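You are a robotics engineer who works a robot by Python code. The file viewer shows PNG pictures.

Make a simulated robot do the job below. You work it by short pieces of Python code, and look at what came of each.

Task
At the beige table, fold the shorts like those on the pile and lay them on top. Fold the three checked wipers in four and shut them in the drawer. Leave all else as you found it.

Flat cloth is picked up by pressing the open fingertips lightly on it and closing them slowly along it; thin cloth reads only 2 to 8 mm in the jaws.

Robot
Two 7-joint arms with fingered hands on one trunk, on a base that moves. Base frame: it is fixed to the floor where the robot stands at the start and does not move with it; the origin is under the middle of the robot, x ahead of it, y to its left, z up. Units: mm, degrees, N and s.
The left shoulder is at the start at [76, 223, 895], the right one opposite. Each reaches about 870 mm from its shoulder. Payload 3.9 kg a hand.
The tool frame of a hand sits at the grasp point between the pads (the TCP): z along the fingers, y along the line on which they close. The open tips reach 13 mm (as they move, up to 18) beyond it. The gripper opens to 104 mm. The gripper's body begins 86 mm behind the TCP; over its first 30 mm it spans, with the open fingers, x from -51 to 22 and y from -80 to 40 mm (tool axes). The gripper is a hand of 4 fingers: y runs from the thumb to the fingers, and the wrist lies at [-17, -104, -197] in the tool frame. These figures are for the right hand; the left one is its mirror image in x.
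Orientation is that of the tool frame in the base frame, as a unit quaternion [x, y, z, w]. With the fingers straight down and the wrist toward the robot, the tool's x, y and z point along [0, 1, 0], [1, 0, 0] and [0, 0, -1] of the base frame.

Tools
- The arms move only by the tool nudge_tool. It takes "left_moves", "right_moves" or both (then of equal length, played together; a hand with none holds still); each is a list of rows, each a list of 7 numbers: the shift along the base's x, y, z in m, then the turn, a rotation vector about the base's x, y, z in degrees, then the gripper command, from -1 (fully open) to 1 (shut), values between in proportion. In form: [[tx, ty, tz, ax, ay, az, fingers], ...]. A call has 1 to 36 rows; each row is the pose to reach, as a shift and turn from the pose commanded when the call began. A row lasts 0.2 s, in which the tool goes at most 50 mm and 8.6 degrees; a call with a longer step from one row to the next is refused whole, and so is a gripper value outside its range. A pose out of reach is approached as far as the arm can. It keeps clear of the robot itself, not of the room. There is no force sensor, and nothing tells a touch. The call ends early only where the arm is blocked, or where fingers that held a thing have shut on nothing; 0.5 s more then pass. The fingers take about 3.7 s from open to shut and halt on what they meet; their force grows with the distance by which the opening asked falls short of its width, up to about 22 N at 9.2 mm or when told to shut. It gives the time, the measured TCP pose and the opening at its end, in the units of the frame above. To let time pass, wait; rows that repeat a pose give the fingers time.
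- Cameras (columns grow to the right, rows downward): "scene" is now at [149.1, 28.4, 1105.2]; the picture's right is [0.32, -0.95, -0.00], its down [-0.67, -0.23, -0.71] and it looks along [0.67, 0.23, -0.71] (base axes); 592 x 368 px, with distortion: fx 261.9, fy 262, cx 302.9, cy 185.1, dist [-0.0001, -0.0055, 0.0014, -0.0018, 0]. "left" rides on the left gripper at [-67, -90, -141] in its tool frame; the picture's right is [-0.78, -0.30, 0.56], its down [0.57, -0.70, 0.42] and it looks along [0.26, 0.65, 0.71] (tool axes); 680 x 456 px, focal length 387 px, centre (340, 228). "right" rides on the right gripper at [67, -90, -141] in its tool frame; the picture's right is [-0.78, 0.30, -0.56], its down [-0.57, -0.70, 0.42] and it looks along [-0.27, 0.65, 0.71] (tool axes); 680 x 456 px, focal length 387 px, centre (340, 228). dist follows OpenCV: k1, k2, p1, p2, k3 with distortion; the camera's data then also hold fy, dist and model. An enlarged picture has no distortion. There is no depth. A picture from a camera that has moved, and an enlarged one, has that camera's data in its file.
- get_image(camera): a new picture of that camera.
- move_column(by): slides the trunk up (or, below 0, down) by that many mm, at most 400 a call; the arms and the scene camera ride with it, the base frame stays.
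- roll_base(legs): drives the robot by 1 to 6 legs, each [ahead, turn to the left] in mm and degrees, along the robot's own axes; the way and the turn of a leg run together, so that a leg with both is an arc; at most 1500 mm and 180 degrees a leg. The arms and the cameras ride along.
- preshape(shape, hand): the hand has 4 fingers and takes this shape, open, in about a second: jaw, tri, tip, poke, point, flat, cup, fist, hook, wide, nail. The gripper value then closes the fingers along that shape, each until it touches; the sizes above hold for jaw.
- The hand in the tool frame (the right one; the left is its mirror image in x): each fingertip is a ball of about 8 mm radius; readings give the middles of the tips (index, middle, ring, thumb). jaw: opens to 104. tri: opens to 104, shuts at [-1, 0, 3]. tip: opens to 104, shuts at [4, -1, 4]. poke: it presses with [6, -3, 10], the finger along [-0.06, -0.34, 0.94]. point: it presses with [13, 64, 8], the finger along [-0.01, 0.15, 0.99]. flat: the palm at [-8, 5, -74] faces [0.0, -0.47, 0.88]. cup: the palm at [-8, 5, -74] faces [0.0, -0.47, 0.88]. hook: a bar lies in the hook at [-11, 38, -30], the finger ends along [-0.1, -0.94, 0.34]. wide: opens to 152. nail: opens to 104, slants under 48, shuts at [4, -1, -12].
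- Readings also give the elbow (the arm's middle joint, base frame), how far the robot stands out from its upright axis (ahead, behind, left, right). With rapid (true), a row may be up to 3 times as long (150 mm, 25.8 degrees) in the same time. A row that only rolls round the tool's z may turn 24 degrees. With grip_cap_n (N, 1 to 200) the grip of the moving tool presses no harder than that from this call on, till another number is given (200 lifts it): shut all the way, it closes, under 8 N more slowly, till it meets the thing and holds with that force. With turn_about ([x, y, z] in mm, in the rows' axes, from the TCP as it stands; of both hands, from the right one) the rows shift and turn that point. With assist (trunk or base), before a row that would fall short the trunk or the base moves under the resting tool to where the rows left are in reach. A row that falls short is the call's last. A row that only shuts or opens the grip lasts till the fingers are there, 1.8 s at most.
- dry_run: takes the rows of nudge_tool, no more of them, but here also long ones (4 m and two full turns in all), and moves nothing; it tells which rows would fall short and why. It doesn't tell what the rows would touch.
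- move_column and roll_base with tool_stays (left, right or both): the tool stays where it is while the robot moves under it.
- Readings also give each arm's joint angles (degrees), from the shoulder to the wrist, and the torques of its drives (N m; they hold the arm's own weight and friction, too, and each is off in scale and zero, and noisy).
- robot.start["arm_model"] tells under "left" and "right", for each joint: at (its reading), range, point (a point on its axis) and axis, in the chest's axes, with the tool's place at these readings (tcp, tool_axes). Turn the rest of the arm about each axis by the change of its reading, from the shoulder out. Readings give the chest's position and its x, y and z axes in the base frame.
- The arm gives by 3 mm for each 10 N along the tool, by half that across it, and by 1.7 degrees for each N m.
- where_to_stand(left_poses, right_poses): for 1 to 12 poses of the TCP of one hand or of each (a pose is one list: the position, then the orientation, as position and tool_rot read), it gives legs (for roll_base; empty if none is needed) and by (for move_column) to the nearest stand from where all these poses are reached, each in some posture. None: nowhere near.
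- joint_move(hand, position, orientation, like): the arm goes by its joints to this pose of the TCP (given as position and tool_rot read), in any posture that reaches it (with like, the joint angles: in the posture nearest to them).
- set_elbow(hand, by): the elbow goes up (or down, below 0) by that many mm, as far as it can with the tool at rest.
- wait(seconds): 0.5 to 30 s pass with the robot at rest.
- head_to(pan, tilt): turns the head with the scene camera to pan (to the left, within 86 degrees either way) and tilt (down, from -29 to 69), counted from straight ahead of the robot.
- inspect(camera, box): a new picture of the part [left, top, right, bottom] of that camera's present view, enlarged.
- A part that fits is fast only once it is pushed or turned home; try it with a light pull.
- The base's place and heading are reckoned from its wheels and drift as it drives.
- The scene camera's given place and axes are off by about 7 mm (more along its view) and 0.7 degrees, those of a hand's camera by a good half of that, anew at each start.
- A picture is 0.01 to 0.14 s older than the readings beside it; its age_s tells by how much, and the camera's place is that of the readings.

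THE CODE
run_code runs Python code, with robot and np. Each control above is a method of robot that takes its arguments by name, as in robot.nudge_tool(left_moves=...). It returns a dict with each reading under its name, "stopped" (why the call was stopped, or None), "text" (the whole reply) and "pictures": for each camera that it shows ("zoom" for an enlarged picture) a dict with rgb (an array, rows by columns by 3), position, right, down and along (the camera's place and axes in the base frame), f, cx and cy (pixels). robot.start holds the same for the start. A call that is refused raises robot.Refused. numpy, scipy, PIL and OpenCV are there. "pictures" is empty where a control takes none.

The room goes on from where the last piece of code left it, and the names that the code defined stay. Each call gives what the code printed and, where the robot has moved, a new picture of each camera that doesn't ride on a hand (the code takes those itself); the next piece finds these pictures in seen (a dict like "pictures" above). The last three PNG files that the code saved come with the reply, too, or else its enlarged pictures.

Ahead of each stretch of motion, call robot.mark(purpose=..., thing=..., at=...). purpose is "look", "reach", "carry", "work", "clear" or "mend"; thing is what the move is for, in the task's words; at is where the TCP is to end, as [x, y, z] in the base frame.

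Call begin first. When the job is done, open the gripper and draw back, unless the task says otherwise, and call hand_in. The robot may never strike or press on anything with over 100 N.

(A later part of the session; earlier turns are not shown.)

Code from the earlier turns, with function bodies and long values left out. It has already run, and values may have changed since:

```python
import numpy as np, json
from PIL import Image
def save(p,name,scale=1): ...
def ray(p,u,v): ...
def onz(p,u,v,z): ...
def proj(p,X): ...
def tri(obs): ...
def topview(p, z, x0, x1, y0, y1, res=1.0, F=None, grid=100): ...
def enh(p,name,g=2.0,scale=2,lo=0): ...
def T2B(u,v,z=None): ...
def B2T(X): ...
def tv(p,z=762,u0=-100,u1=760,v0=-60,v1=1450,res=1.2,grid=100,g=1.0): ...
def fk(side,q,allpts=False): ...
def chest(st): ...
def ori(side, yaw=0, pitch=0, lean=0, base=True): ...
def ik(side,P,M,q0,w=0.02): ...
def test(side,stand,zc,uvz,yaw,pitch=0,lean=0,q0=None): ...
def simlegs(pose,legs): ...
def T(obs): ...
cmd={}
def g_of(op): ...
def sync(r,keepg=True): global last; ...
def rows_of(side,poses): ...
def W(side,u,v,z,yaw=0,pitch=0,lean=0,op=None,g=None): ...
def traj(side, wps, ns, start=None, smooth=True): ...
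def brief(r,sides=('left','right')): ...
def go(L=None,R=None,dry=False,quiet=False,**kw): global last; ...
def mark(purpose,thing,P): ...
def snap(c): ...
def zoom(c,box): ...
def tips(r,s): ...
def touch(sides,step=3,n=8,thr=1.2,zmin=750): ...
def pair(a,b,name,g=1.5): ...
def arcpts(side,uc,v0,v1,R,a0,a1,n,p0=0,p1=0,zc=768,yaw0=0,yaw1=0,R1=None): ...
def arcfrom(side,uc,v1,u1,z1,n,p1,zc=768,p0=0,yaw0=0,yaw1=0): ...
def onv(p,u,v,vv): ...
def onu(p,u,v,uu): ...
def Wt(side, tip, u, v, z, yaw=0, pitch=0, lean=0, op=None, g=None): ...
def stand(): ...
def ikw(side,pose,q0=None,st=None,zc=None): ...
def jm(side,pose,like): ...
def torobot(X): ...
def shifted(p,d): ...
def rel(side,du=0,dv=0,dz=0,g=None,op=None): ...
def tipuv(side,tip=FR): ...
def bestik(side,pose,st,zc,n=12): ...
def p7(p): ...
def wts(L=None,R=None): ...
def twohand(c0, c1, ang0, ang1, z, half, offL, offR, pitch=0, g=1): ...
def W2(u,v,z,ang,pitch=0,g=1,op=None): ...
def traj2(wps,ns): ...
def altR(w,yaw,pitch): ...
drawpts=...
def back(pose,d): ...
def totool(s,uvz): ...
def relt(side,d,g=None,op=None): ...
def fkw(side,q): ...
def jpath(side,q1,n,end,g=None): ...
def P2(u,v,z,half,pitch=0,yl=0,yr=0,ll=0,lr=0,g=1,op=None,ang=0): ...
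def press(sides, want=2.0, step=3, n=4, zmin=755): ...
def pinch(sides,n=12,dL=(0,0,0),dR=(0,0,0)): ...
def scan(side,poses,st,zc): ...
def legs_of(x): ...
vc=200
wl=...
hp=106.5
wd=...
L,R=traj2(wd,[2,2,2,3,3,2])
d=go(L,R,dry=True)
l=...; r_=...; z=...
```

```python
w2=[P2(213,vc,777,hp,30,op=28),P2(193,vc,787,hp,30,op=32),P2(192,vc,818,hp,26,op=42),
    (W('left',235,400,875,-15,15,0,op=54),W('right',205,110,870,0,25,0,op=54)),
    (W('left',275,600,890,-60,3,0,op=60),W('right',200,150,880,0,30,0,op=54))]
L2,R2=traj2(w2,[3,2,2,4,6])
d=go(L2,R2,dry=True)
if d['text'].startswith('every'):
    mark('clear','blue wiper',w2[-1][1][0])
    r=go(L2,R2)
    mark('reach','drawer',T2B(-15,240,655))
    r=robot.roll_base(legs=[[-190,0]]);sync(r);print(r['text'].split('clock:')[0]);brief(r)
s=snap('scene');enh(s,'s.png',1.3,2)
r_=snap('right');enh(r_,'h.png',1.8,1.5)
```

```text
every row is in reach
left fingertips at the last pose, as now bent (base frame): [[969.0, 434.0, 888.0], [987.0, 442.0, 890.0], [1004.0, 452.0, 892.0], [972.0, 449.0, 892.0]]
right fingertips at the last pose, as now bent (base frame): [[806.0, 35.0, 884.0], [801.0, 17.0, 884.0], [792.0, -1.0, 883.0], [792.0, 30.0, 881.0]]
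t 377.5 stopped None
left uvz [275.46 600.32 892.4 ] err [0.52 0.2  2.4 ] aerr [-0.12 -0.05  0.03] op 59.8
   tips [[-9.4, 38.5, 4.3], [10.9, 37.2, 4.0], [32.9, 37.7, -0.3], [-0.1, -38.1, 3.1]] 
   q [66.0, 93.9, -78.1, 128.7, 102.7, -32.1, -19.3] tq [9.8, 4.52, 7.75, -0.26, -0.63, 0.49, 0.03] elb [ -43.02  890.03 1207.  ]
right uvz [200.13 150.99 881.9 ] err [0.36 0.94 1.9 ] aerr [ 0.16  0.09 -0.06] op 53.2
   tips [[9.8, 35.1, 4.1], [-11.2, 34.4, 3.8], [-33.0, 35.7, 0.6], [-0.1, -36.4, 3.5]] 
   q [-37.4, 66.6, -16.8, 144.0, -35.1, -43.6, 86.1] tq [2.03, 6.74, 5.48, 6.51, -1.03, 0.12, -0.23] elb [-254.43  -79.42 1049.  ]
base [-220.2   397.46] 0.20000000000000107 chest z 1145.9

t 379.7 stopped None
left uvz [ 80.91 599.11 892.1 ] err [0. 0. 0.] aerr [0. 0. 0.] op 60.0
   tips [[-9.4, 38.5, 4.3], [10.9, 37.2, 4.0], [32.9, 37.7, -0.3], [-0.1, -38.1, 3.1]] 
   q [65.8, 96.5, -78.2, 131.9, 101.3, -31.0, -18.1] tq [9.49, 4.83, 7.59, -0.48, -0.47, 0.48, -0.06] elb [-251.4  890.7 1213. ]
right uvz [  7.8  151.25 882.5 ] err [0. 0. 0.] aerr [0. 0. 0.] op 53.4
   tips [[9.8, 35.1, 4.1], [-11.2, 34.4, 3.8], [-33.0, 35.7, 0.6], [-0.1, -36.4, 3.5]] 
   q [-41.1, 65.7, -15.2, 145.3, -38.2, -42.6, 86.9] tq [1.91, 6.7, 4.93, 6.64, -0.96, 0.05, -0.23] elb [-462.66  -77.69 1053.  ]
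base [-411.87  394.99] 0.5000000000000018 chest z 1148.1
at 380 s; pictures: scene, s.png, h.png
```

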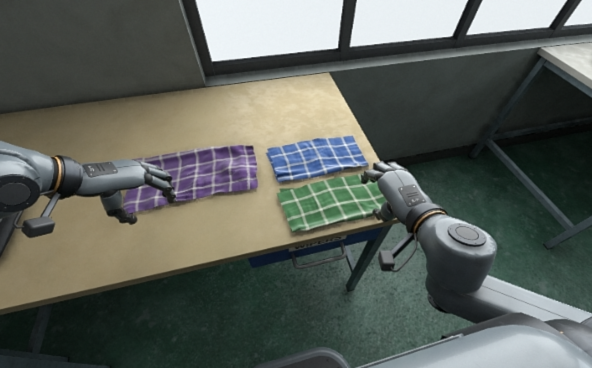

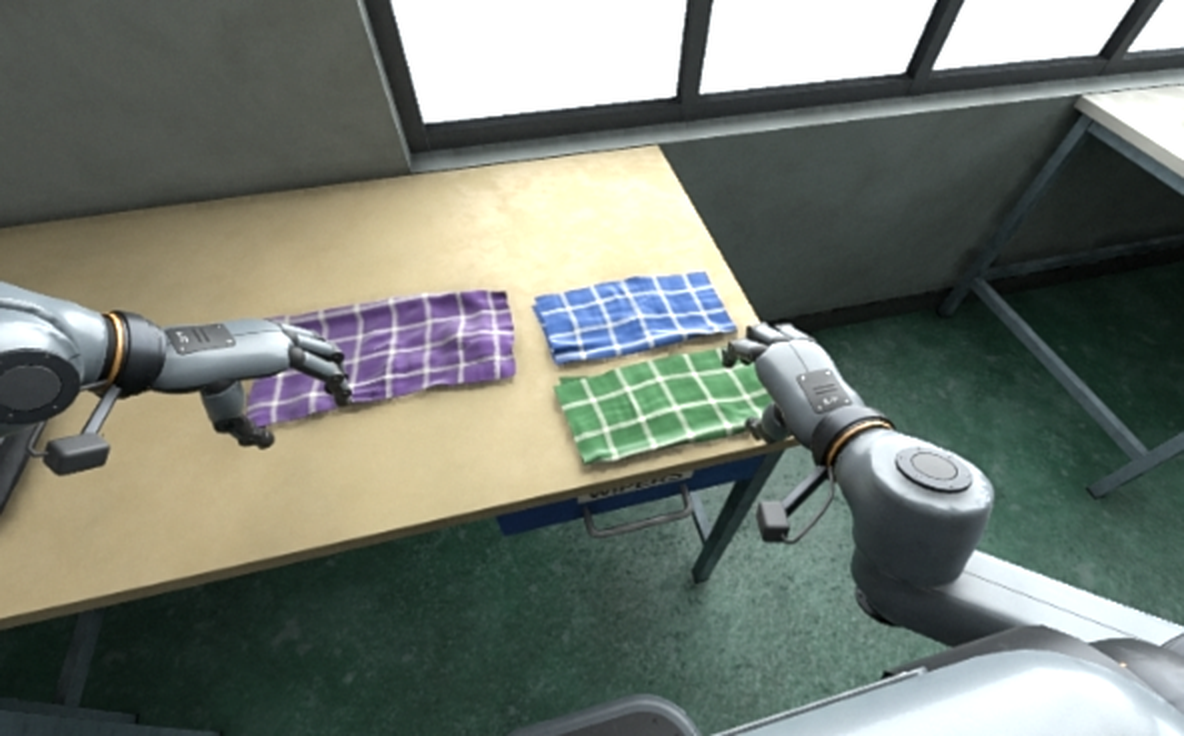

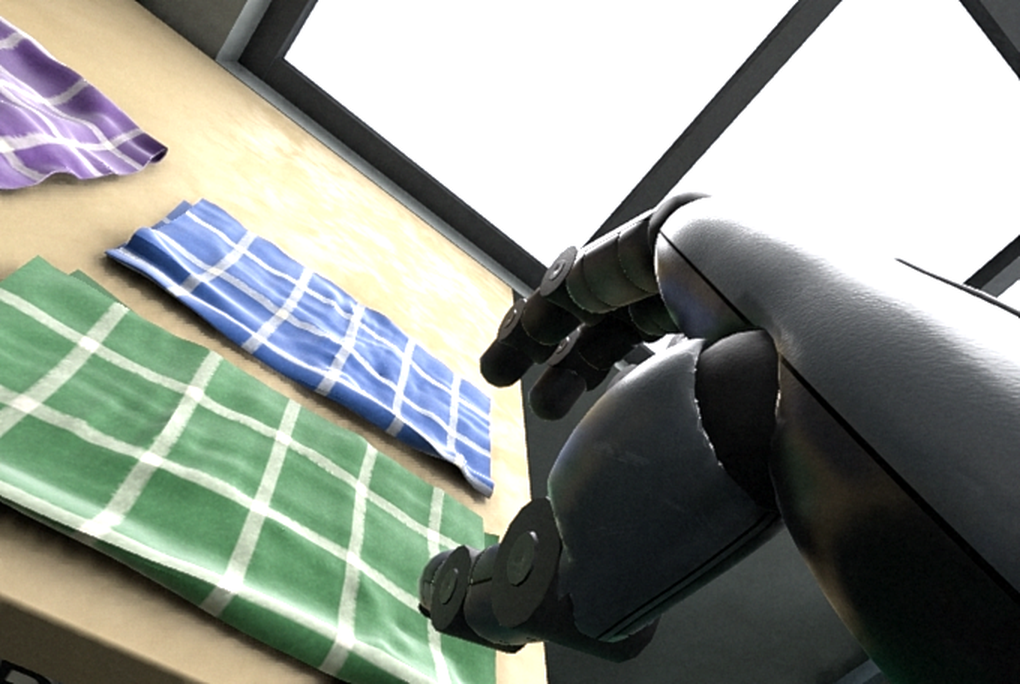

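```python
zh=zoom('scene',[240,210,400,310]);enh(zh,'z.png',1.7,2)
l=snap('left');enh(l,'h.png',1.8,1.5)
zs=zoom('scene',[130,120,400,288])
zs2=zoom('scene',[255,125,405,240])
Image.fromarray(tv(zs2,760,-30,400,0,400,0.45,50,1.2)).save('tv.png')
print(B2T(zh['position']),B2T(l['position']))
```

```text
[-265.86  377.88 1345.5 ] [ -25.34  649.89 1027.5 ]
at 380 s; pictures: z.png, h.png, tv.png
```

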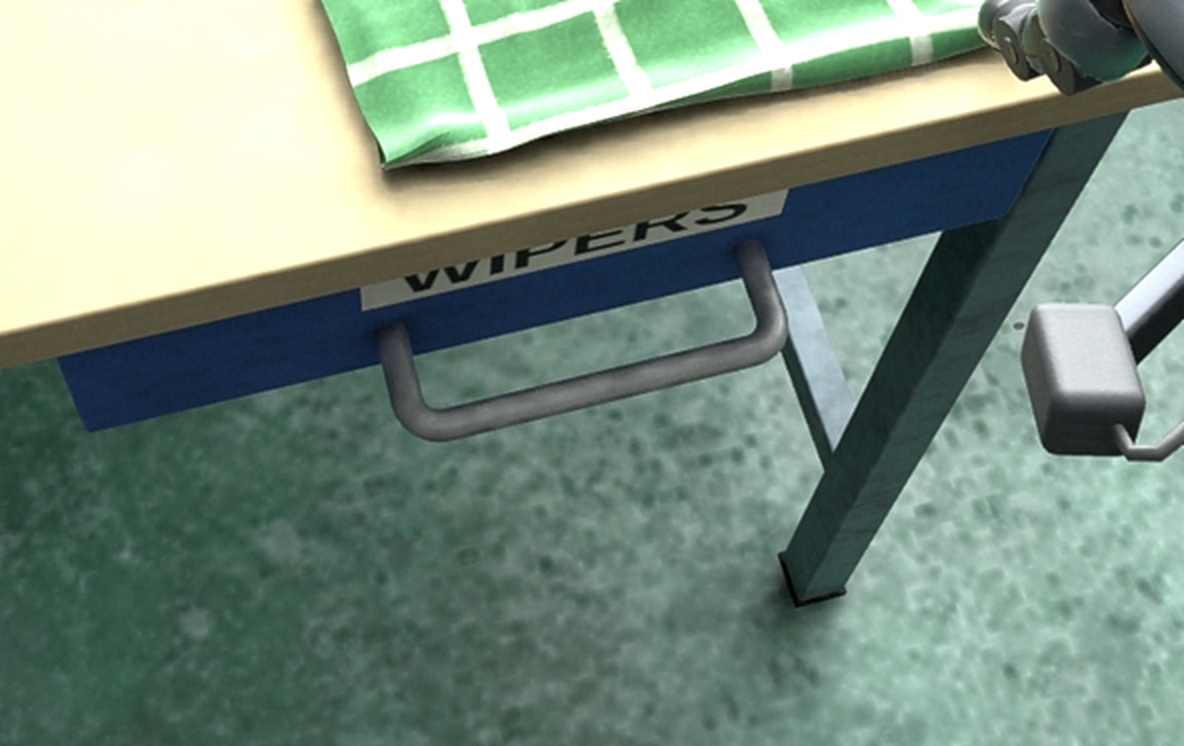

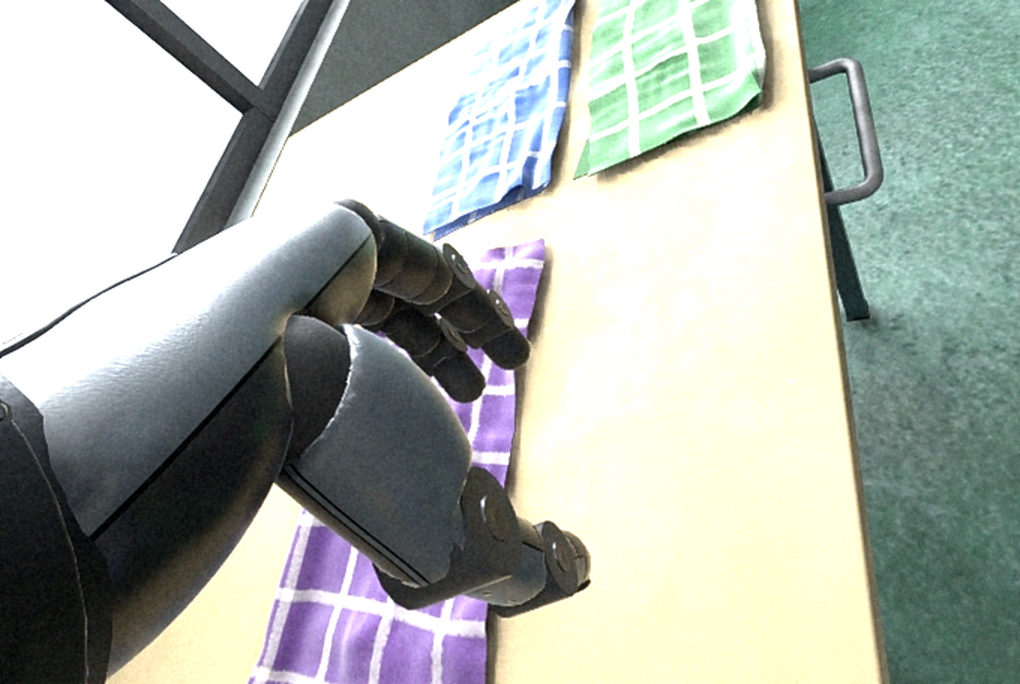

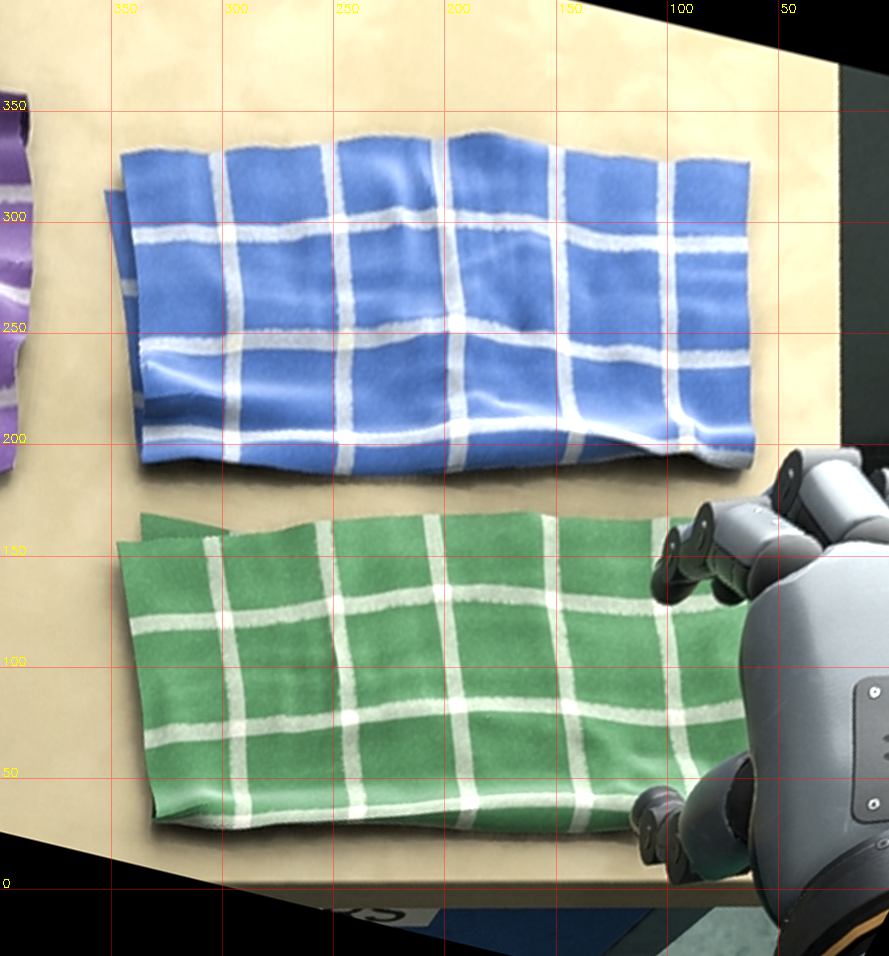

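```python
print(T([(zh,418,420,2),(l,872,185,1.5)]));print(T([(zh,770,338,2),(l,851,67,1.5)]))
print('mid',T([(zh,600,385,2),(l,863,122,1.5)]))
for p in [(392,332),(752,250)]: print('root',B2T(onz(zh,p[0]/2,p[1]/2,655)))
for p in [(88,432),(1005,218)]: print('front bottom',onu(zh,p[0]/2,p[1]/2,22))
```

```text
(array([-17.55, 331.08, 661.16]), array([3.3, 3.3]))
(array([-16.15, 196.24, 653.59]), array([2.6, 2.6]))
mid (array([-18.44, 262.96, 655.2 ]), array([3.3, 3.3]))
root [ 16.16 333.89 655.  ]
root [ 15.75 192.74 655.  ]
front bottom [ 22.   452.96 612.09]
front bottom [ 22.    75.5  612.51]
at 380 s; pictures: none, as the robot has not moved
```

```python
bar=np.array([-18,0,655.])
def HG(v,yaw,pitch,du=0,depth=5,op=None,g=None):
    return Wt('right',[0,0,-depth],bar[0]+du,v,bar[2],yaw,pitch,0,op=op,g=g)
for v,yaw,pitch in [(240,0,55),(238,10,55),(236,18,50),(236,25,50)]:
    g0=HG(v,yaw,pitch,op=36)
    Rr=[W('right',-70,190,800,yaw/2,42,op=45),back(g0,60),g0]+[HG(v,yaw,pitch,du=-d,g=1) for d in (50,100,150,180,210,235,260)]
    print('==',v,yaw,pitch);d=go(None,Rr,dry=True)
    q=last['right_joint angles']
    for w in [Rr[0],Rr[2],Rr[5],Rr[-1]]:
        o=ikw('right',w,q);q=o[0];print(o)
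```

```text
== 240 0 55
right hand would fall short: row 10 (row 10: the arm would meet the robot's body; short by 17.0 mm and 0.0 degrees; no clear posture reaches the last pose from here; it does with the base -100.0 mm ahead and 0.0 to the left; it does with the tool turned by [8.0, -2.0, 12.0] degrees about the base axes; with assist the robot looks for a place from which the rows are in reach)
right fingertips at the last pose, as now bent (base frame): [[377.0, 232.0, 678.0], [372.0, 212.0, 678.0], [364.0, 191.0, 680.0], [334.0, 232.0, 620.0]]
(array([-40.,  63., -38., 129., -89., -52., 124.]), 0.0, 0.0, array([-459.,  -67., 1036.]))
(array([ -15.,   37.,  -52.,   83., -112.,  -63.,  145.]), 0.0, 0.0, array([-385.,   18.,  906.]))
(array([ -28.,   41.,  -58.,   86., -119.,  -77.,  147.]), 0.0, 0.0, array([-452.,   10.,  936.]))
(array([ -36.,   40.,  -63.,   80., -125.,  -89.,  150.]), 0.0, 0.0, array([-490.,   19.,  953.]))
== 238 10 55
every row is in reach
right fingertips at the last pose, as now bent (base frame): [[376.0, 235.0, 678.0], [374.0, 214.0, 678.0], [370.0, 193.0, 680.0], [334.0, 228.0, 620.0]]
(array([-39.,  69., -36., 128., -91., -50., 129.]), 0.0, 0.0, array([-445.,  -81., 1055.]))
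(array([ -12.,   44.,  -53.,   84., -117.,  -58.,  153.]), 0.0, 0.0, array([-369.,   -9.,  923.]))
(array([ -26.,   47.,  -59.,   87., -124.,  -73.,  152.]), 0.0, 0.0, array([-436.,  -16.,  950.]))
(array([ -34.,   46.,  -63.,   82., -130.,  -85.,  153.]), 0.0, 0.0, array([-475.,   -6.,  963.]))
== 236 18 50
every row is in reach
right fingertips at the last pose, as now bent (base frame): [[376.0, 237.0, 676.0], [377.0, 216.0, 676.0], [377.0, 194.0, 678.0], [330.0, 224.0, 622.0]]
(array([-38.,  73., -36., 128., -93., -48., 134.]), 0.0, 0.0, array([-431.,  -91., 1070.]))
(array([ -10.,   51.,  -54.,   88., -118.,  -50.,  158.]), 0.0, 0.0, array([-357.,  -35.,  945.]))
(array([ -24.,   54.,  -60.,   92., -124.,  -64.,  154.]), 0.0, 0.0, array([-422.,  -43.,  972.]))
(array([ -32.,   53.,  -65.,   88., -130.,  -76.,  154.]), 0.0, 0.0, array([-460.,  -34.,  984.]))
== 236 25 50
every row is in reach
right fingertips at the last pose, as now bent (base frame): [[374.0, 241.0, 676.0], [378.0, 220.0, 676.0], [380.0, 198.0, 678.0], [331.0, 222.0, 622.0]]
(array([-37.,  77., -35., 128., -95., -47., 139.]), 0.0, 0.0, array([-419.,  -99., 1083.]))
(array([  -7.,   54.,  -56.,   88., -124.,  -48.,  165.]), 0.0, 0.0, array([-340.,  -48.,  957.]))
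(array([ -21.,   58.,  -60.,   93., -129.,  -62.,  159.]), 0.0, 0.0, array([-406.,  -55.,  981.]))
(array([ -30.,   57.,  -65.,   89., -135.,  -73.,  157.]), 0.0, 0.0, array([-447.,  -47.,  991.]))
at 380 s; pictures: scene
```

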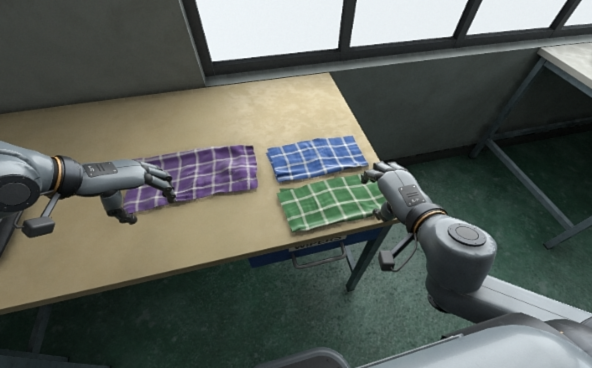

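```python
v,yaw,pitch=247,14,54
g0=HG(v,yaw,pitch,op=38,depth=3)
Rr=[W('right',-62,185,820,yaw/2,40,op=48),W('right',-75,225,735,yaw,50,op=42),back(g0,42)]
d=go(None,Rr+[g0]+[HG(v,yaw,pitch,du=-d,g=1,depth=3) for d in (100,180,235,262)],dry=True)
R=traj('right',Rr,[3,3,3])
if d['text'].startswith('every'):
    mark('reach','drawer',g0[0]);r=go(None,R)
r_=snap('right');l=snap('left');zh=zoom('scene',[260,220,380,295]);enh(zh,'z.png',1.7,2)
pts=[T2B(-18,vv,655) for vv in (200,230,263,300,330)]
enh(drawpts(r_,pts),'h.png',2.0,1.5)
```

```text
every row is in reach
right fingertips at the last pose, as now bent (base frame): [[374.0, 247.0, 679.0], [374.0, 226.0, 679.0], [372.0, 203.0, 680.0], [332.0, 236.0, 622.0]]
t 382.1 stopped None
right uvz [-50.33 238.57 679.  ] err [-1.86 -0.37  1.08] aerr [-0.04 -0.18 -0.23] op 38.0
   tips [[9.3, 25.6, 4.1], [-10.7, 26.6, 4.2], [-31.8, 26.4, 0.5], [0.1, -27.2, 2.9]] 
   q [-26.4, 43.7, -39.0, 94.1, -133.0, -49.3, 159.8] tq [1.14, 5.53, 2.52, 5.8, 0.13, -1.15, -0.18] elb [-448.99   -7.55  943.  ]
base [-411.77  395.02] 0.5000000000000018 chest z 1148.8
at 382 s; pictures: scene, z.png, h.png
```

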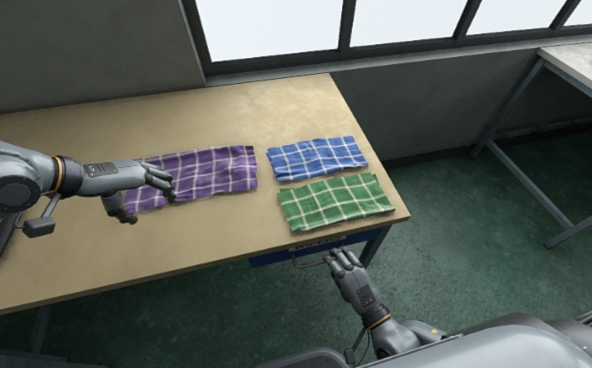

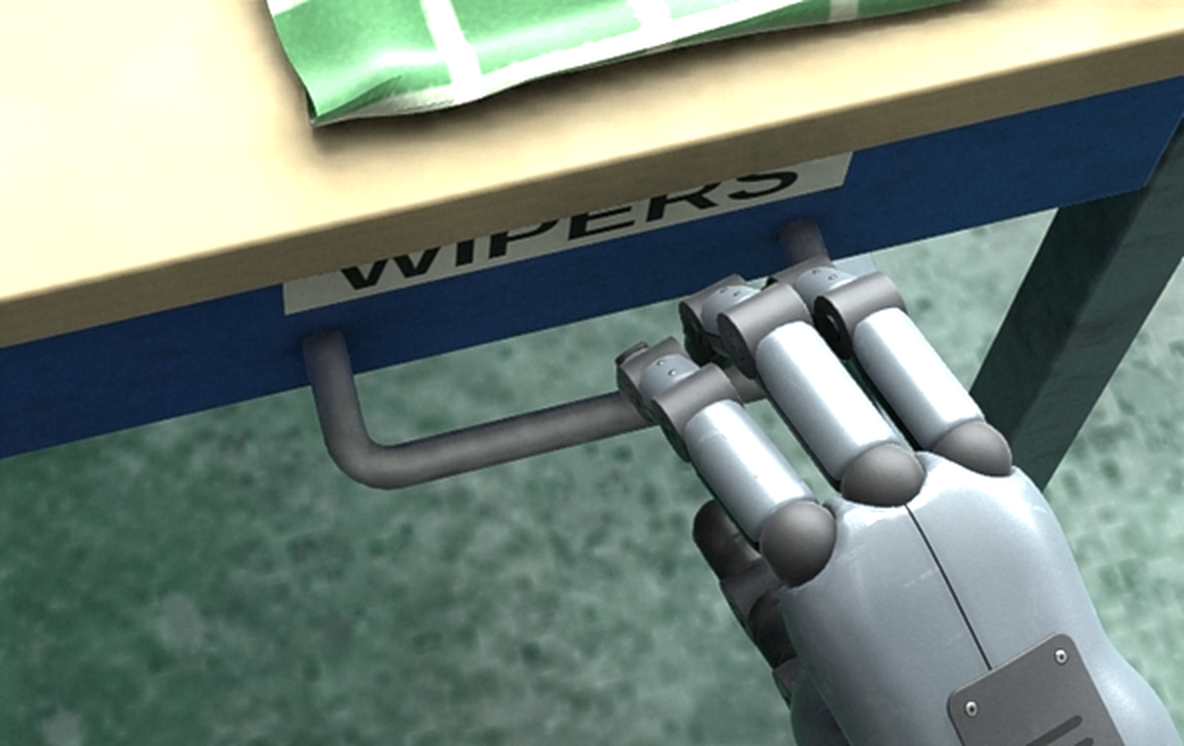

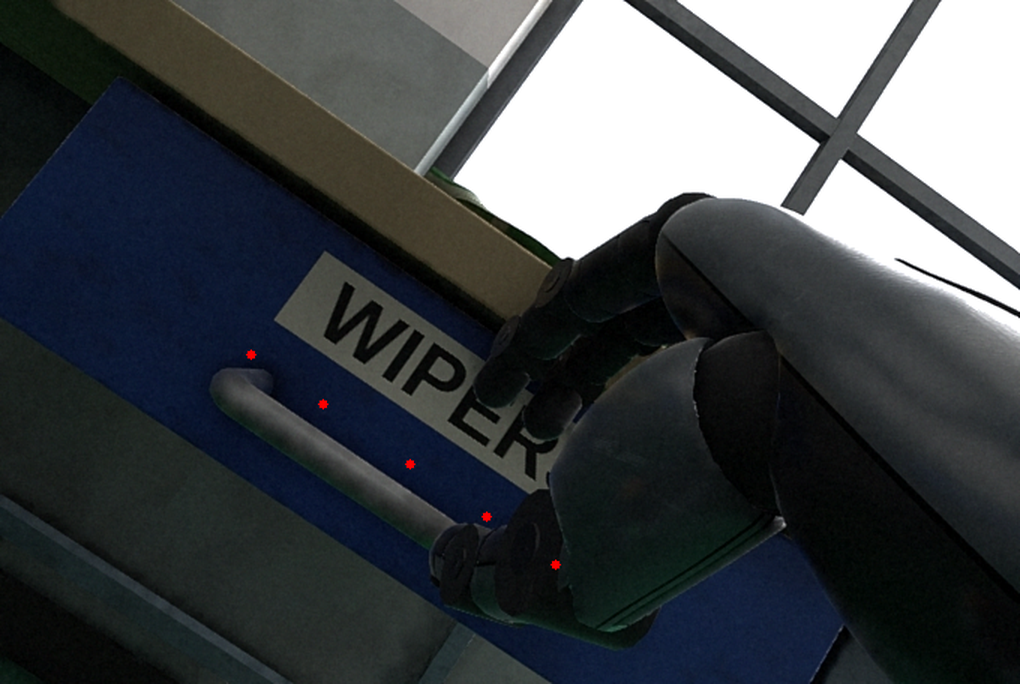

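```python
print('bend',T([(zh,362,460,2),(r_,229,390,1.5)]),T([(zh,362,460,2),(r_,229,390,1.5),(l,872,185,1.5)]),T([(r_,229,390,1.5),(l,872,185,1.5)]))
print('root',T([(zh,325,343,2),(r_,262,381,1.5)]))
print('label',T([(zh,285,314,2),(r_,275,320,1.5)]))
for uu in (-18,-12,-8):
    print(uu,[np.round(onu(r_,x/1.5,y/1.5,uu)) for x,y in [(260,410),(350,470),(430,523)]], np.round(onu(zh,300,412/2,uu)))
print('front top-left',onu(r_,118/1.5,76/1.5,27),'bottom',onu(r_,100/1.5,385/1.5,27),'table edge low',onu(r_,300/1.5,160/1.5,3),'top',onu(r_,300/1.5,97/1.5,3))
```

```text
bend (array([-13.5 , 330.19, 639.89]), array([0.1, 0.1])) (array([-16.6 , 326.35, 646.77]), array([4.4, 6.4, 8.9])) (array([-17.76, 322.96, 645.94]), array([7.2, 7.2]))
root (array([ 21.23, 332.66, 642.49]), array([0.5, 0.5]))
label (array([ 22.33, 343.44, 665.95]), array([0.1, 0.1]))
-18 [array([-18., 316., 641.]), array([-18., 279., 642.]), array([-18., 245., 642.])] [-18. 263. 646.]
-12 [array([-12., 318., 640.]), array([-12., 279., 640.]), array([-12., 244., 641.])] [-12. 260. 629.]
-8 [array([ -8., 319., 639.]), array([ -8., 279., 640.]), array([ -8., 244., 640.])] [ -8. 258. 617.]
front top-left [ 27.   461.03 712.87] bottom [ 27.   386.17 603.23] table edge low [  3.   367.15 724.62] top [  3.   382.39 745.47]
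at 382 s; pictures: none, as the robot has not moved
```

```python
bar=np.array([-15.5,0,641.5]);v=249
g0=HG(v,yaw,pitch,op=38,depth=6)
R=traj('right',[back(g0,20),g0],[2,2])
mark('reach','drawer',g0[0]);r=go(None,R,quiet=True)
r_=snap('right');enh(r_,'h0.png',2.0,1.2)
gc=HG(v,yaw,pitch,g=1,depth=6)
r=go(None,[gc,gc])
r_=snap('right');enh(r_,'h.png',2.0,1.2)
```

```text
t 385.4 stopped None
right uvz [-10.08 249.51 638.9 ] err [ 0.53 -0.81  0.93] aerr [ 0.26 -0.32 -0.44] op 0.0
   tips [[6.8, 5.0, 5.3], [-10.3, 1.0, 1.0], [-28.8, -0.3, -0.5], [-0.4, -6.2, 1.8]] 
   q [-16.1, 38.6, -43.7, 81.8, -131.3, -51.1, 161.4] tq [0.61, 6.14, 1.6, 4.24, -0.17, -0.95, -0.33] elb [-402.82   10.8   912.1 ]
base [-411.77  395.02] 0.5000000000000018 chest z 1147.8
at 385 s; pictures: scene, h0.png, h.png
```

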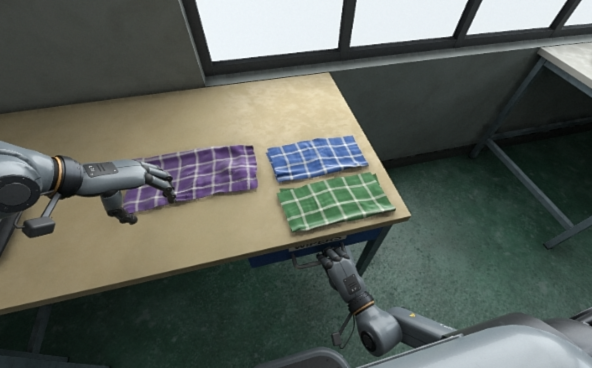

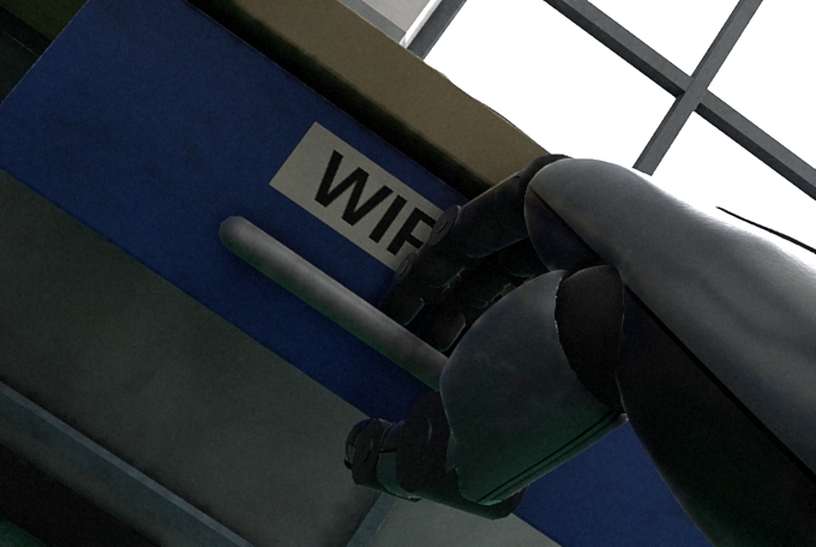

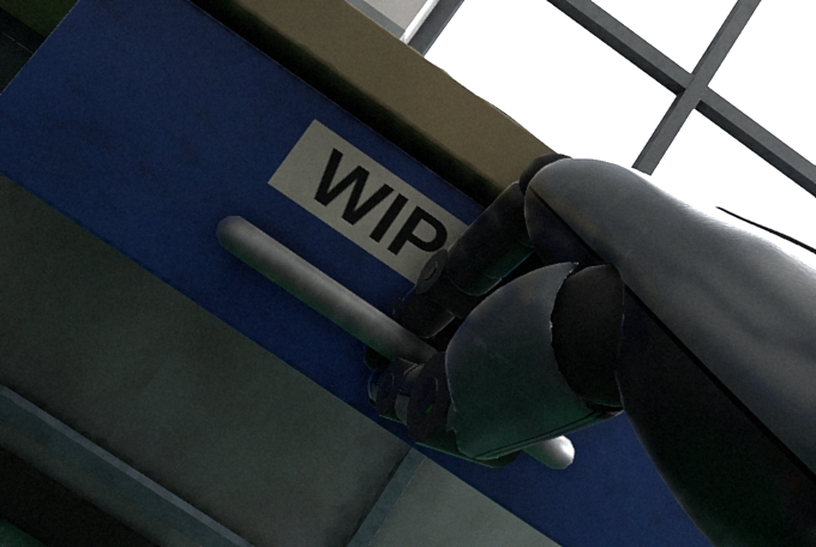

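```python
mark('work','drawer',T2B(-272,249,638))
R=traj('right',[rel('right',-12,0,0),rel('right',-60,0,0)],[3,4])
r=go(None,R)
r_=snap('right');enh(r_,'h.png',2.0,1.2)
zh=zoom('scene',[230,200,410,312]);enh(zh,'z.png',1.7,1.6)
```

```text
t 387.3 stopped None
right uvz [-67.95 249.2  638.3 ] err [ 2.53 -1.62  0.33] aerr [ 0.22 -0.29 -0.55] op 0.0
   tips [[7.5, 5.8, 4.6], [-10.7, 2.0, 0.9], [-28.8, -0.3, -0.5], [-0.6, -4.3, 2.3]] 
   q [-22.5, 40.3, -45.1, 84.4, -133.2, -56.1, 160.5] tq [-3.44, 6.44, 0.15, 4.96, -0.67, -1.22, -0.26] elb [-434.86    6.29  925.1 ]
base [-411.87  394.99] 0.5000000000000018 chest z 1147.6
at 387 s; pictures: scene, h.png, z.png
```

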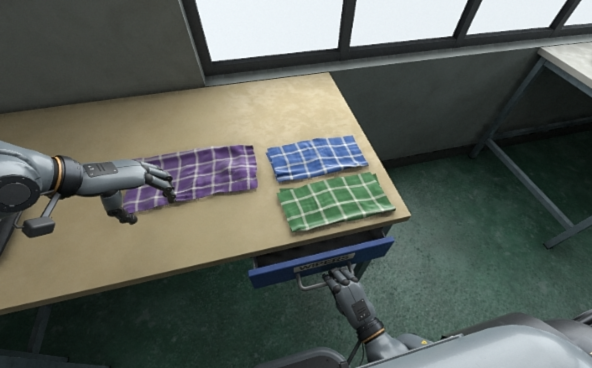

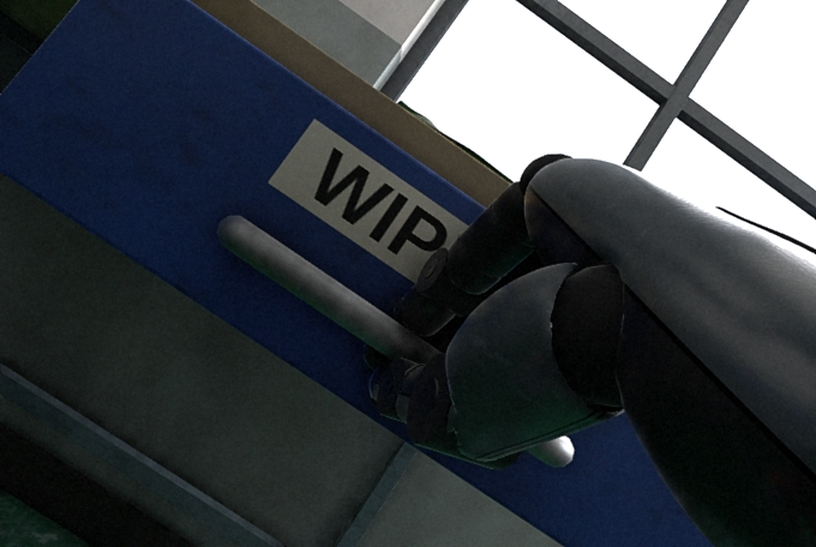

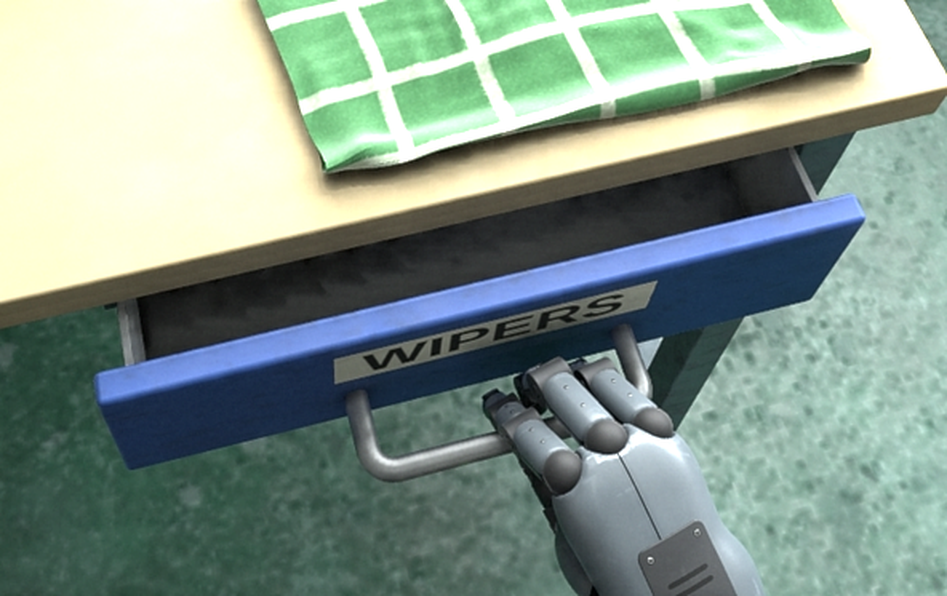

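```python
R=traj('right',[rel('right',-140,0,0)],[8])
d=go(None,R+[rel('right',-205,0,0)],dry=True)
r=go(None,R)
for i in range(4):
    e=B2T(last['right_position'])[0]-B2T(cmd['right'][0])[0]
    if e>6: break
    r=go(None,[rel('right',-8,0,0),rel('right',-15,0,0)],quiet=True)
    print(B2T(last['right_position']),B2T(last['right_position'])[0]-B2T(cmd['right'][0])[0],last['right_joint torques'])
s=snap('scene');enh(s,'s.png',1.5,2)
l=snap('left');enh(l,'h.png',1.6,1.5)
```

```text
every row is in reach
right fingertips at the last pose, as now bent (base frame): [[360.0, 246.0, 639.0], [355.0, 228.0, 638.0], [353.0, 210.0, 637.0], [351.0, 239.0, 632.0]]
t 389.2 stopped None
right uvz [-207.2  248.7  637.8] err [ 3.14 -2.28 -0.17] aerr [ 0.11 -0.4  -0.52] op 0.0
   tips [[7.5, 5.8, 4.6], [-10.7, 2.0, 0.9], [-28.8, -0.3, -0.5], [-0.6, -4.3, 2.3]] 
   q [-32.1, 43.7, -54.1, 83.0, -135.1, -72.5, 157.7] tq [-7.45, 6.79, -3.32, 3.0, -1.52, -1.22, -0.21] elb [-480.97    1.22  952.9 ]
base [-411.77  395.02] 0.5000000000000018 chest z 1147.4
[-221.46  248.52  637.7 ] 4.3302270229226565 [-9.03, 7.46, -3.47, 3.22, -1.62, -1.27, -0.2]
[-237.32  248.57  637.8 ] 3.4683856199094976 [-9.38, 7.03, -3.84, 2.49, -1.63, -1.16, -0.23]
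[-251.53  248.6   638.1 ] 4.255758067318851 [-9.48, 7.11, -4.43, 2.41, -1.88, -1.17, -0.21]
[-267.1   248.72  637.7 ] 3.6853814003050047 [-10.14, 6.9, -4.65, 2.17, -1.87, -1.05, -0.23]
at 393 s; pictures: scene, s.png, h.png
```

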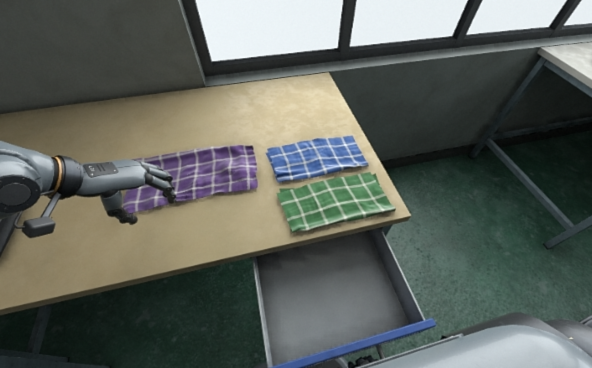

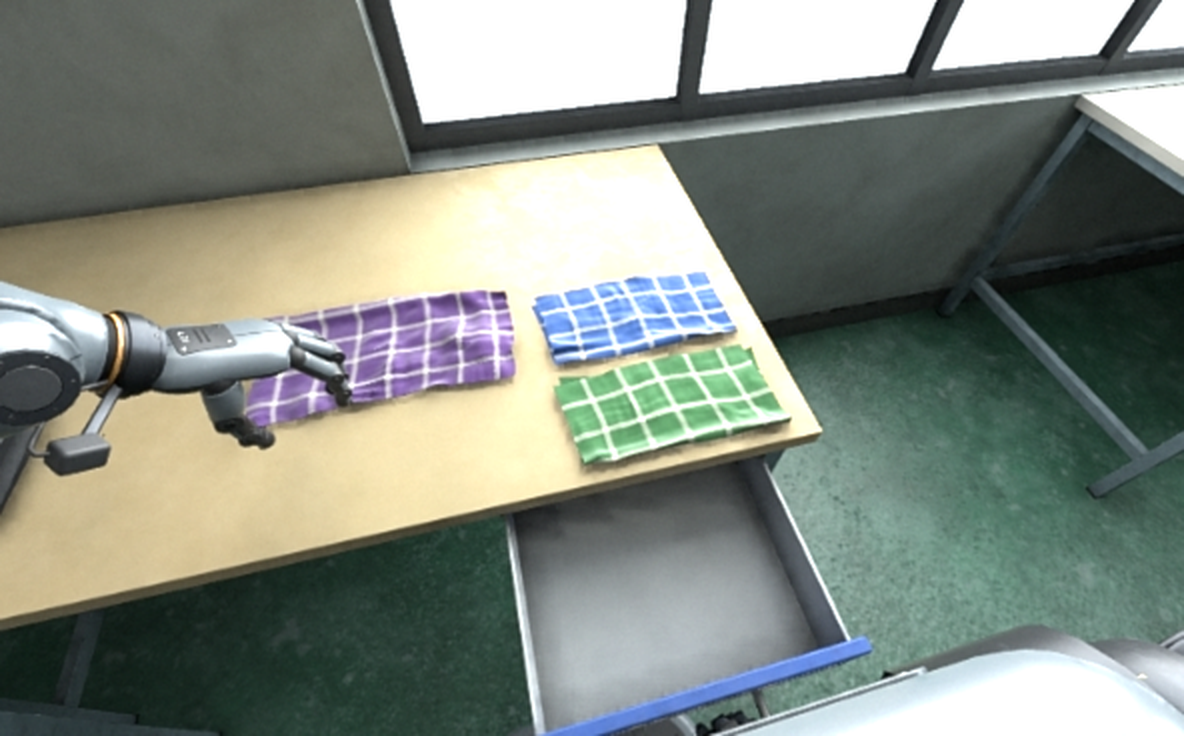

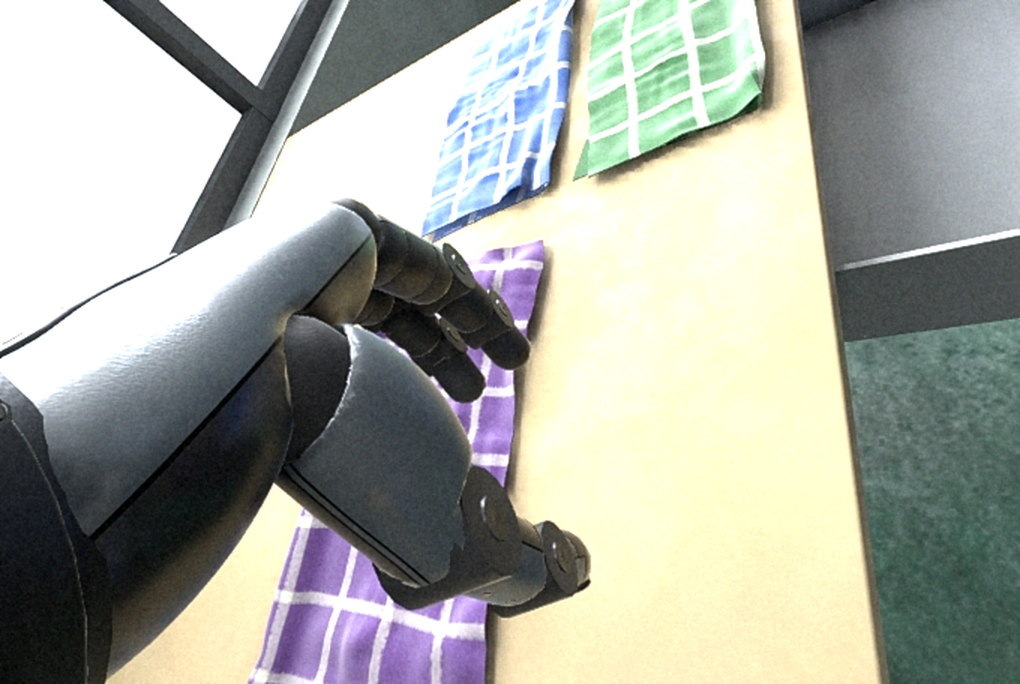

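```python
zd=zoom('scene',[235,215,450,368]);enh(zd,'z.png',1.6,2)
Image.fromarray(np.hstack([tv(zd,700,-280,60,40,480,0.8,50,1.6),tv(zd,615,-280,60,40,480,0.8,50,1.6)])).save('tv.png')
g1=cmd['right']
wps=[back(g1,45),W('right',-305,150,700,20,48,op=54),W('right',-250,20,770,35,35,op=54),W('right',-100,20,850,60,15,op=54),W('right',60,150,850,85,3,op=54),W('right',98,200,795,90,0,op=54),W('right',98,200,767,90,0,op=54)]
d=go(None,wps,dry=True)
q=last['right_joint angles']
for w in traj('right',wps,[2]*7):
    o=ikw('right',w,q);q=o[0];print(o)
print(bestik('right',wps[-1],stand(),1148))
```

```text
right hand would fall short: row 3, 4, 5, 6, 7 (row 3: joint 3, 7 at its end (1 is at the shoulder); short by 17.0 mm and 2.0 degrees; another posture of the arm reaches the last pose; with assist the robot looks for a place from which the rows are in reach)
right fingertips at the last pose, as now bent (base frame): [[698.0, 109.0, 761.0], [715.0, 101.0, 765.0], [732.0, 95.0, 766.0], [702.0, 96.0, 764.0]]
(array([ -37.,   46.,  -60.,   82., -136.,  -81.,  156.]), 0.0, 0.0, array([-487.,   -5.,  971.]))
(array([ -39.,   48.,  -60.,   84., -136.,  -83.,  155.]), 0.0, 0.0, array([-494.,  -11.,  984.]))
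(array([ -41.,   57.,  -60.,   90., -134.,  -81.,  157.]), 0.0, 0.0, array([-484.,  -43., 1017.]))
(array([ -42.,   70.,  -58.,   95., -131.,  -81.,  162.]), 0.0, 0.0, array([-460.,  -78., 1064.]))
(array([ -37.,   90.,  -61.,  102., -126.,  -79.,  169.]), 0.0, 0.0, array([-395., -112., 1138.]))
(array([  41.,  102., -144.,  103., -120.,  -85.,  169.]), 6.4, 4.5, array([-305., -113., 1191.]))
(array([ -63.,  142.,  -35.,  115., -105.,  -83.,  169.]), 9.6, 8.6, array([-202.,  -44., 1277.]))
(array([ -40.,  144.,  -37.,  120., -109.,  -64.,  169.]), 25.3, 19.8, array([-224.,  -25., 1325.]))
(array([ -36.,  144.,  -17.,  123., -104.,  -37.,  169.]), 28.1, 25.1, array([-223.,  -17., 1334.]))
(array([ -46.,  144.,   12.,  119., -101.,  -14.,  169.]), 29.9, 30.0, array([-198.,  -12., 1319.]))
(array([ -62.,  144.,   31.,  113., -101.,   -5.,  169.]), 28.0, 29.9, array([-174.,  -16., 1287.]))
(array([ -63.,  144.,   32.,  113., -104.,   -5.,  169.]), 39.0, 30.3, array([-172.,  -17., 1284.]))
(array([ -63.,  144.,   30.,  113., -105.,   -6.,  169.]), 49.4, 29.9, array([-173.,  -17., 1284.]))
(array([ -63.,  144.,   30.,  113., -105.,   -7.,  169.]), 57.2, 29.7, array([-173.,  -17., 1283.]))
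(np.float64(39.0), array([ 21.,  52., -27., 105.,  86., -74., -58.]), array([-207.,  -38.,  985.]))
at 393 s; pictures: scene, z.png, tv.png
```

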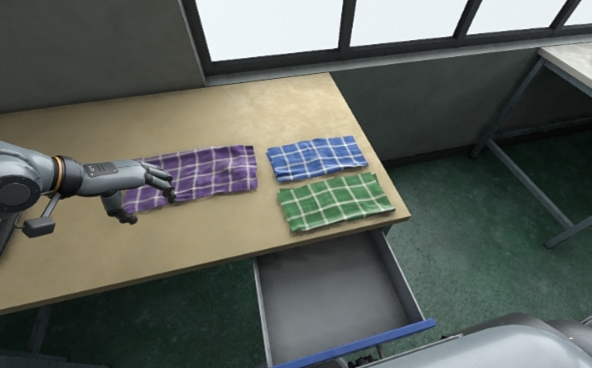

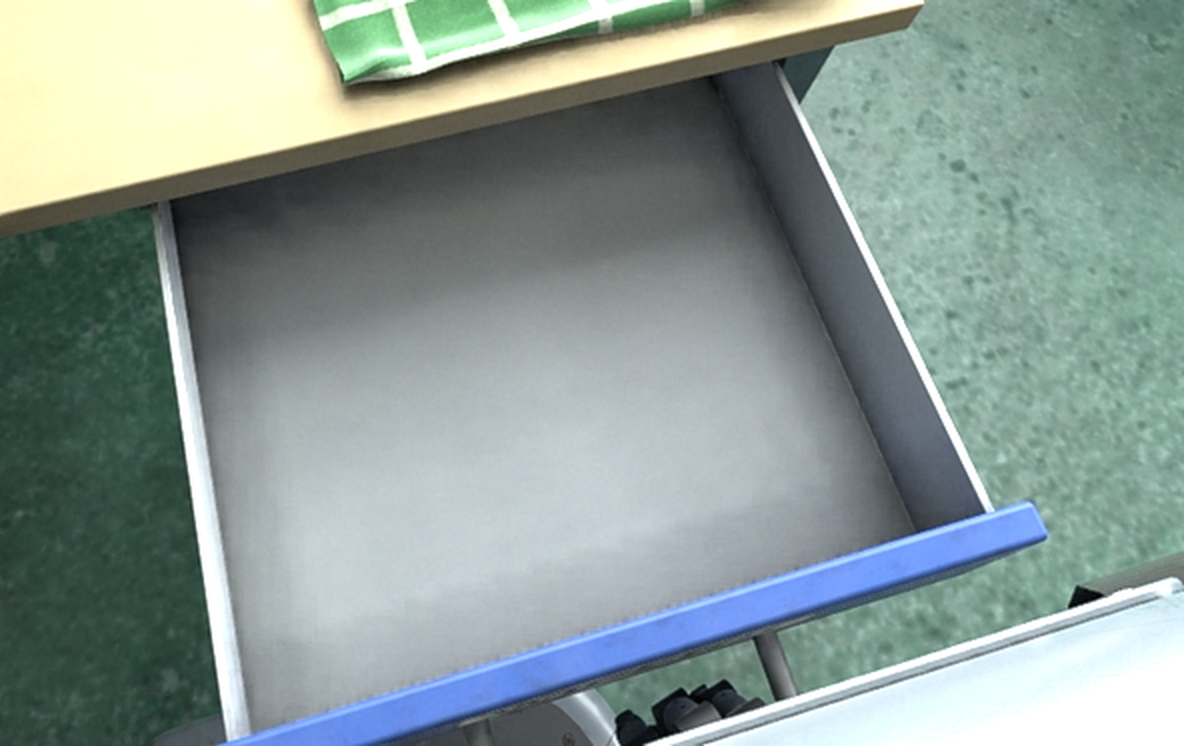

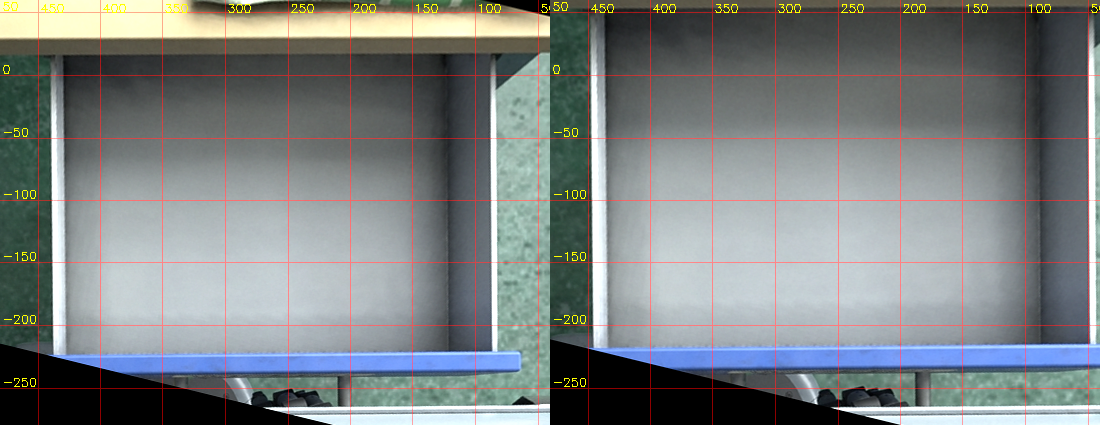

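```python
g1=cmd['right'];go1=(g1[0]+T2B(2,0,0)-T2B(0,0,0),g1[1],g_of(40))
b1=back(go1,42)
wps=[b1,W('right',-310,150,690,10,48,op=45),W('right',-245,10,740,0,28,op=50),W('right',-110,0,815,10,5,op=54),W('right',20,110,850,50,0,op=54),W('right',90,195,825,85,0,op=54),W('right',98,200,795,90,0,op=54)]
ns=[2,3,5,5,6,5,2]
R=traj('right',wps,ns,start=go1)
d=go(None,R,dry=True)
q=last['right_joint angles']
for w in R[::2]:
    o=ikw('right',w,q);q=o[0];print(np.round(B2T(w[0])),o)
```

```text
right hand would fall short: row 13, 14, 15, 16, 17, 18, 19, 20, 21, 22, 23, 24, 25, 26, 27, 28 (row 13: joint 7 at its end (1 is at the shoulder); short by 24.0 mm and 4.0 degrees; another posture of the arm reaches the last pose; with assist the robot looks for a place from which the rows are in reach)
right fingertips at the last pose, as now bent (base frame): [[698.0, 109.0, 789.0], [715.0, 101.0, 793.0], [732.0, 95.0, 794.0], [702.0, 96.0, 792.0]]
[-287.  246.  651.] (array([ -37.,   46.,  -60.,   82., -136.,  -81.,  156.]), 0.0, 0.0, array([-486.,   -5.,  972.]))
[-311.  223.  672.] (array([ -41.,   52.,  -59.,   87., -134.,  -82.,  155.]), 0.0, 0.0, array([-497.,  -22., 1000.]))
[-310.  150.  690.] (array([ -45.,   63.,  -56.,   93., -127.,  -83.,  159.]), 0.0, 0.0, array([-487.,  -57., 1047.]))
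[-288.   85.  709.] (array([ -49.,   77.,  -53.,  102., -115.,  -79.,  162.]), 0.0, 0.0, array([-458.,  -89., 1104.]))
[-259.   27.  729.] (array([ -52.,   92.,  -50.,  109., -101.,  -75.,  166.]), 0.0, 0.0, array([-410., -109., 1160.]))
[-227.    1.  754.] (array([-48., 110., -53., 119., -89., -71., 169.]), 0.1, 0.1, array([-340., -108., 1219.]))
[-169.   -6.  788.] (array([  13.,  126., -100.,  130.,  -89.,  -48.,  169.]), 4.2, 3.5, array([-346.,  -80., 1289.]))
[-110.    0.  815.] (array([  53.,  135., -115.,  133.,  -89.,   -9.,  169.]), 5.2, 4.3, array([-411.,  -65., 1286.]))
[-62.  26. 832.] (array([  96.,  141., -143.,  127.,  -63.,   18.,  124.]), 0.0, 0.0, array([-450.,  -73., 1204.]))
[-18.  69. 845.] (array([ 102.,  126., -142.,  123.,  -59.,   21.,  124.]), 0.0, 0.0, array([-378.,  -99., 1215.]))
[ 20. 110. 850.] (array([ 102.,  109., -140.,  119.,  -46.,   22.,  113.]), 0.0, 0.0, array([-297., -103., 1236.]))
[ 54. 151. 845.] (array([  95.,   95., -131.,  113.,  -32.,   26.,   98.]), 0.0, 0.0, array([-227.,  -90., 1240.]))
[ 82. 186. 833.] (array([  90.,   83., -124.,  104.,  -26.,   33.,   88.]), 0.0, 0.0, array([-170.,  -68., 1229.]))
[ 95. 198. 812.] (array([  86.,   76., -121.,   96.,  -24.,   38.,   79.]), 0.0, 0.0, array([-139.,  -51., 1211.]))
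at 393 s; pictures: scene
```

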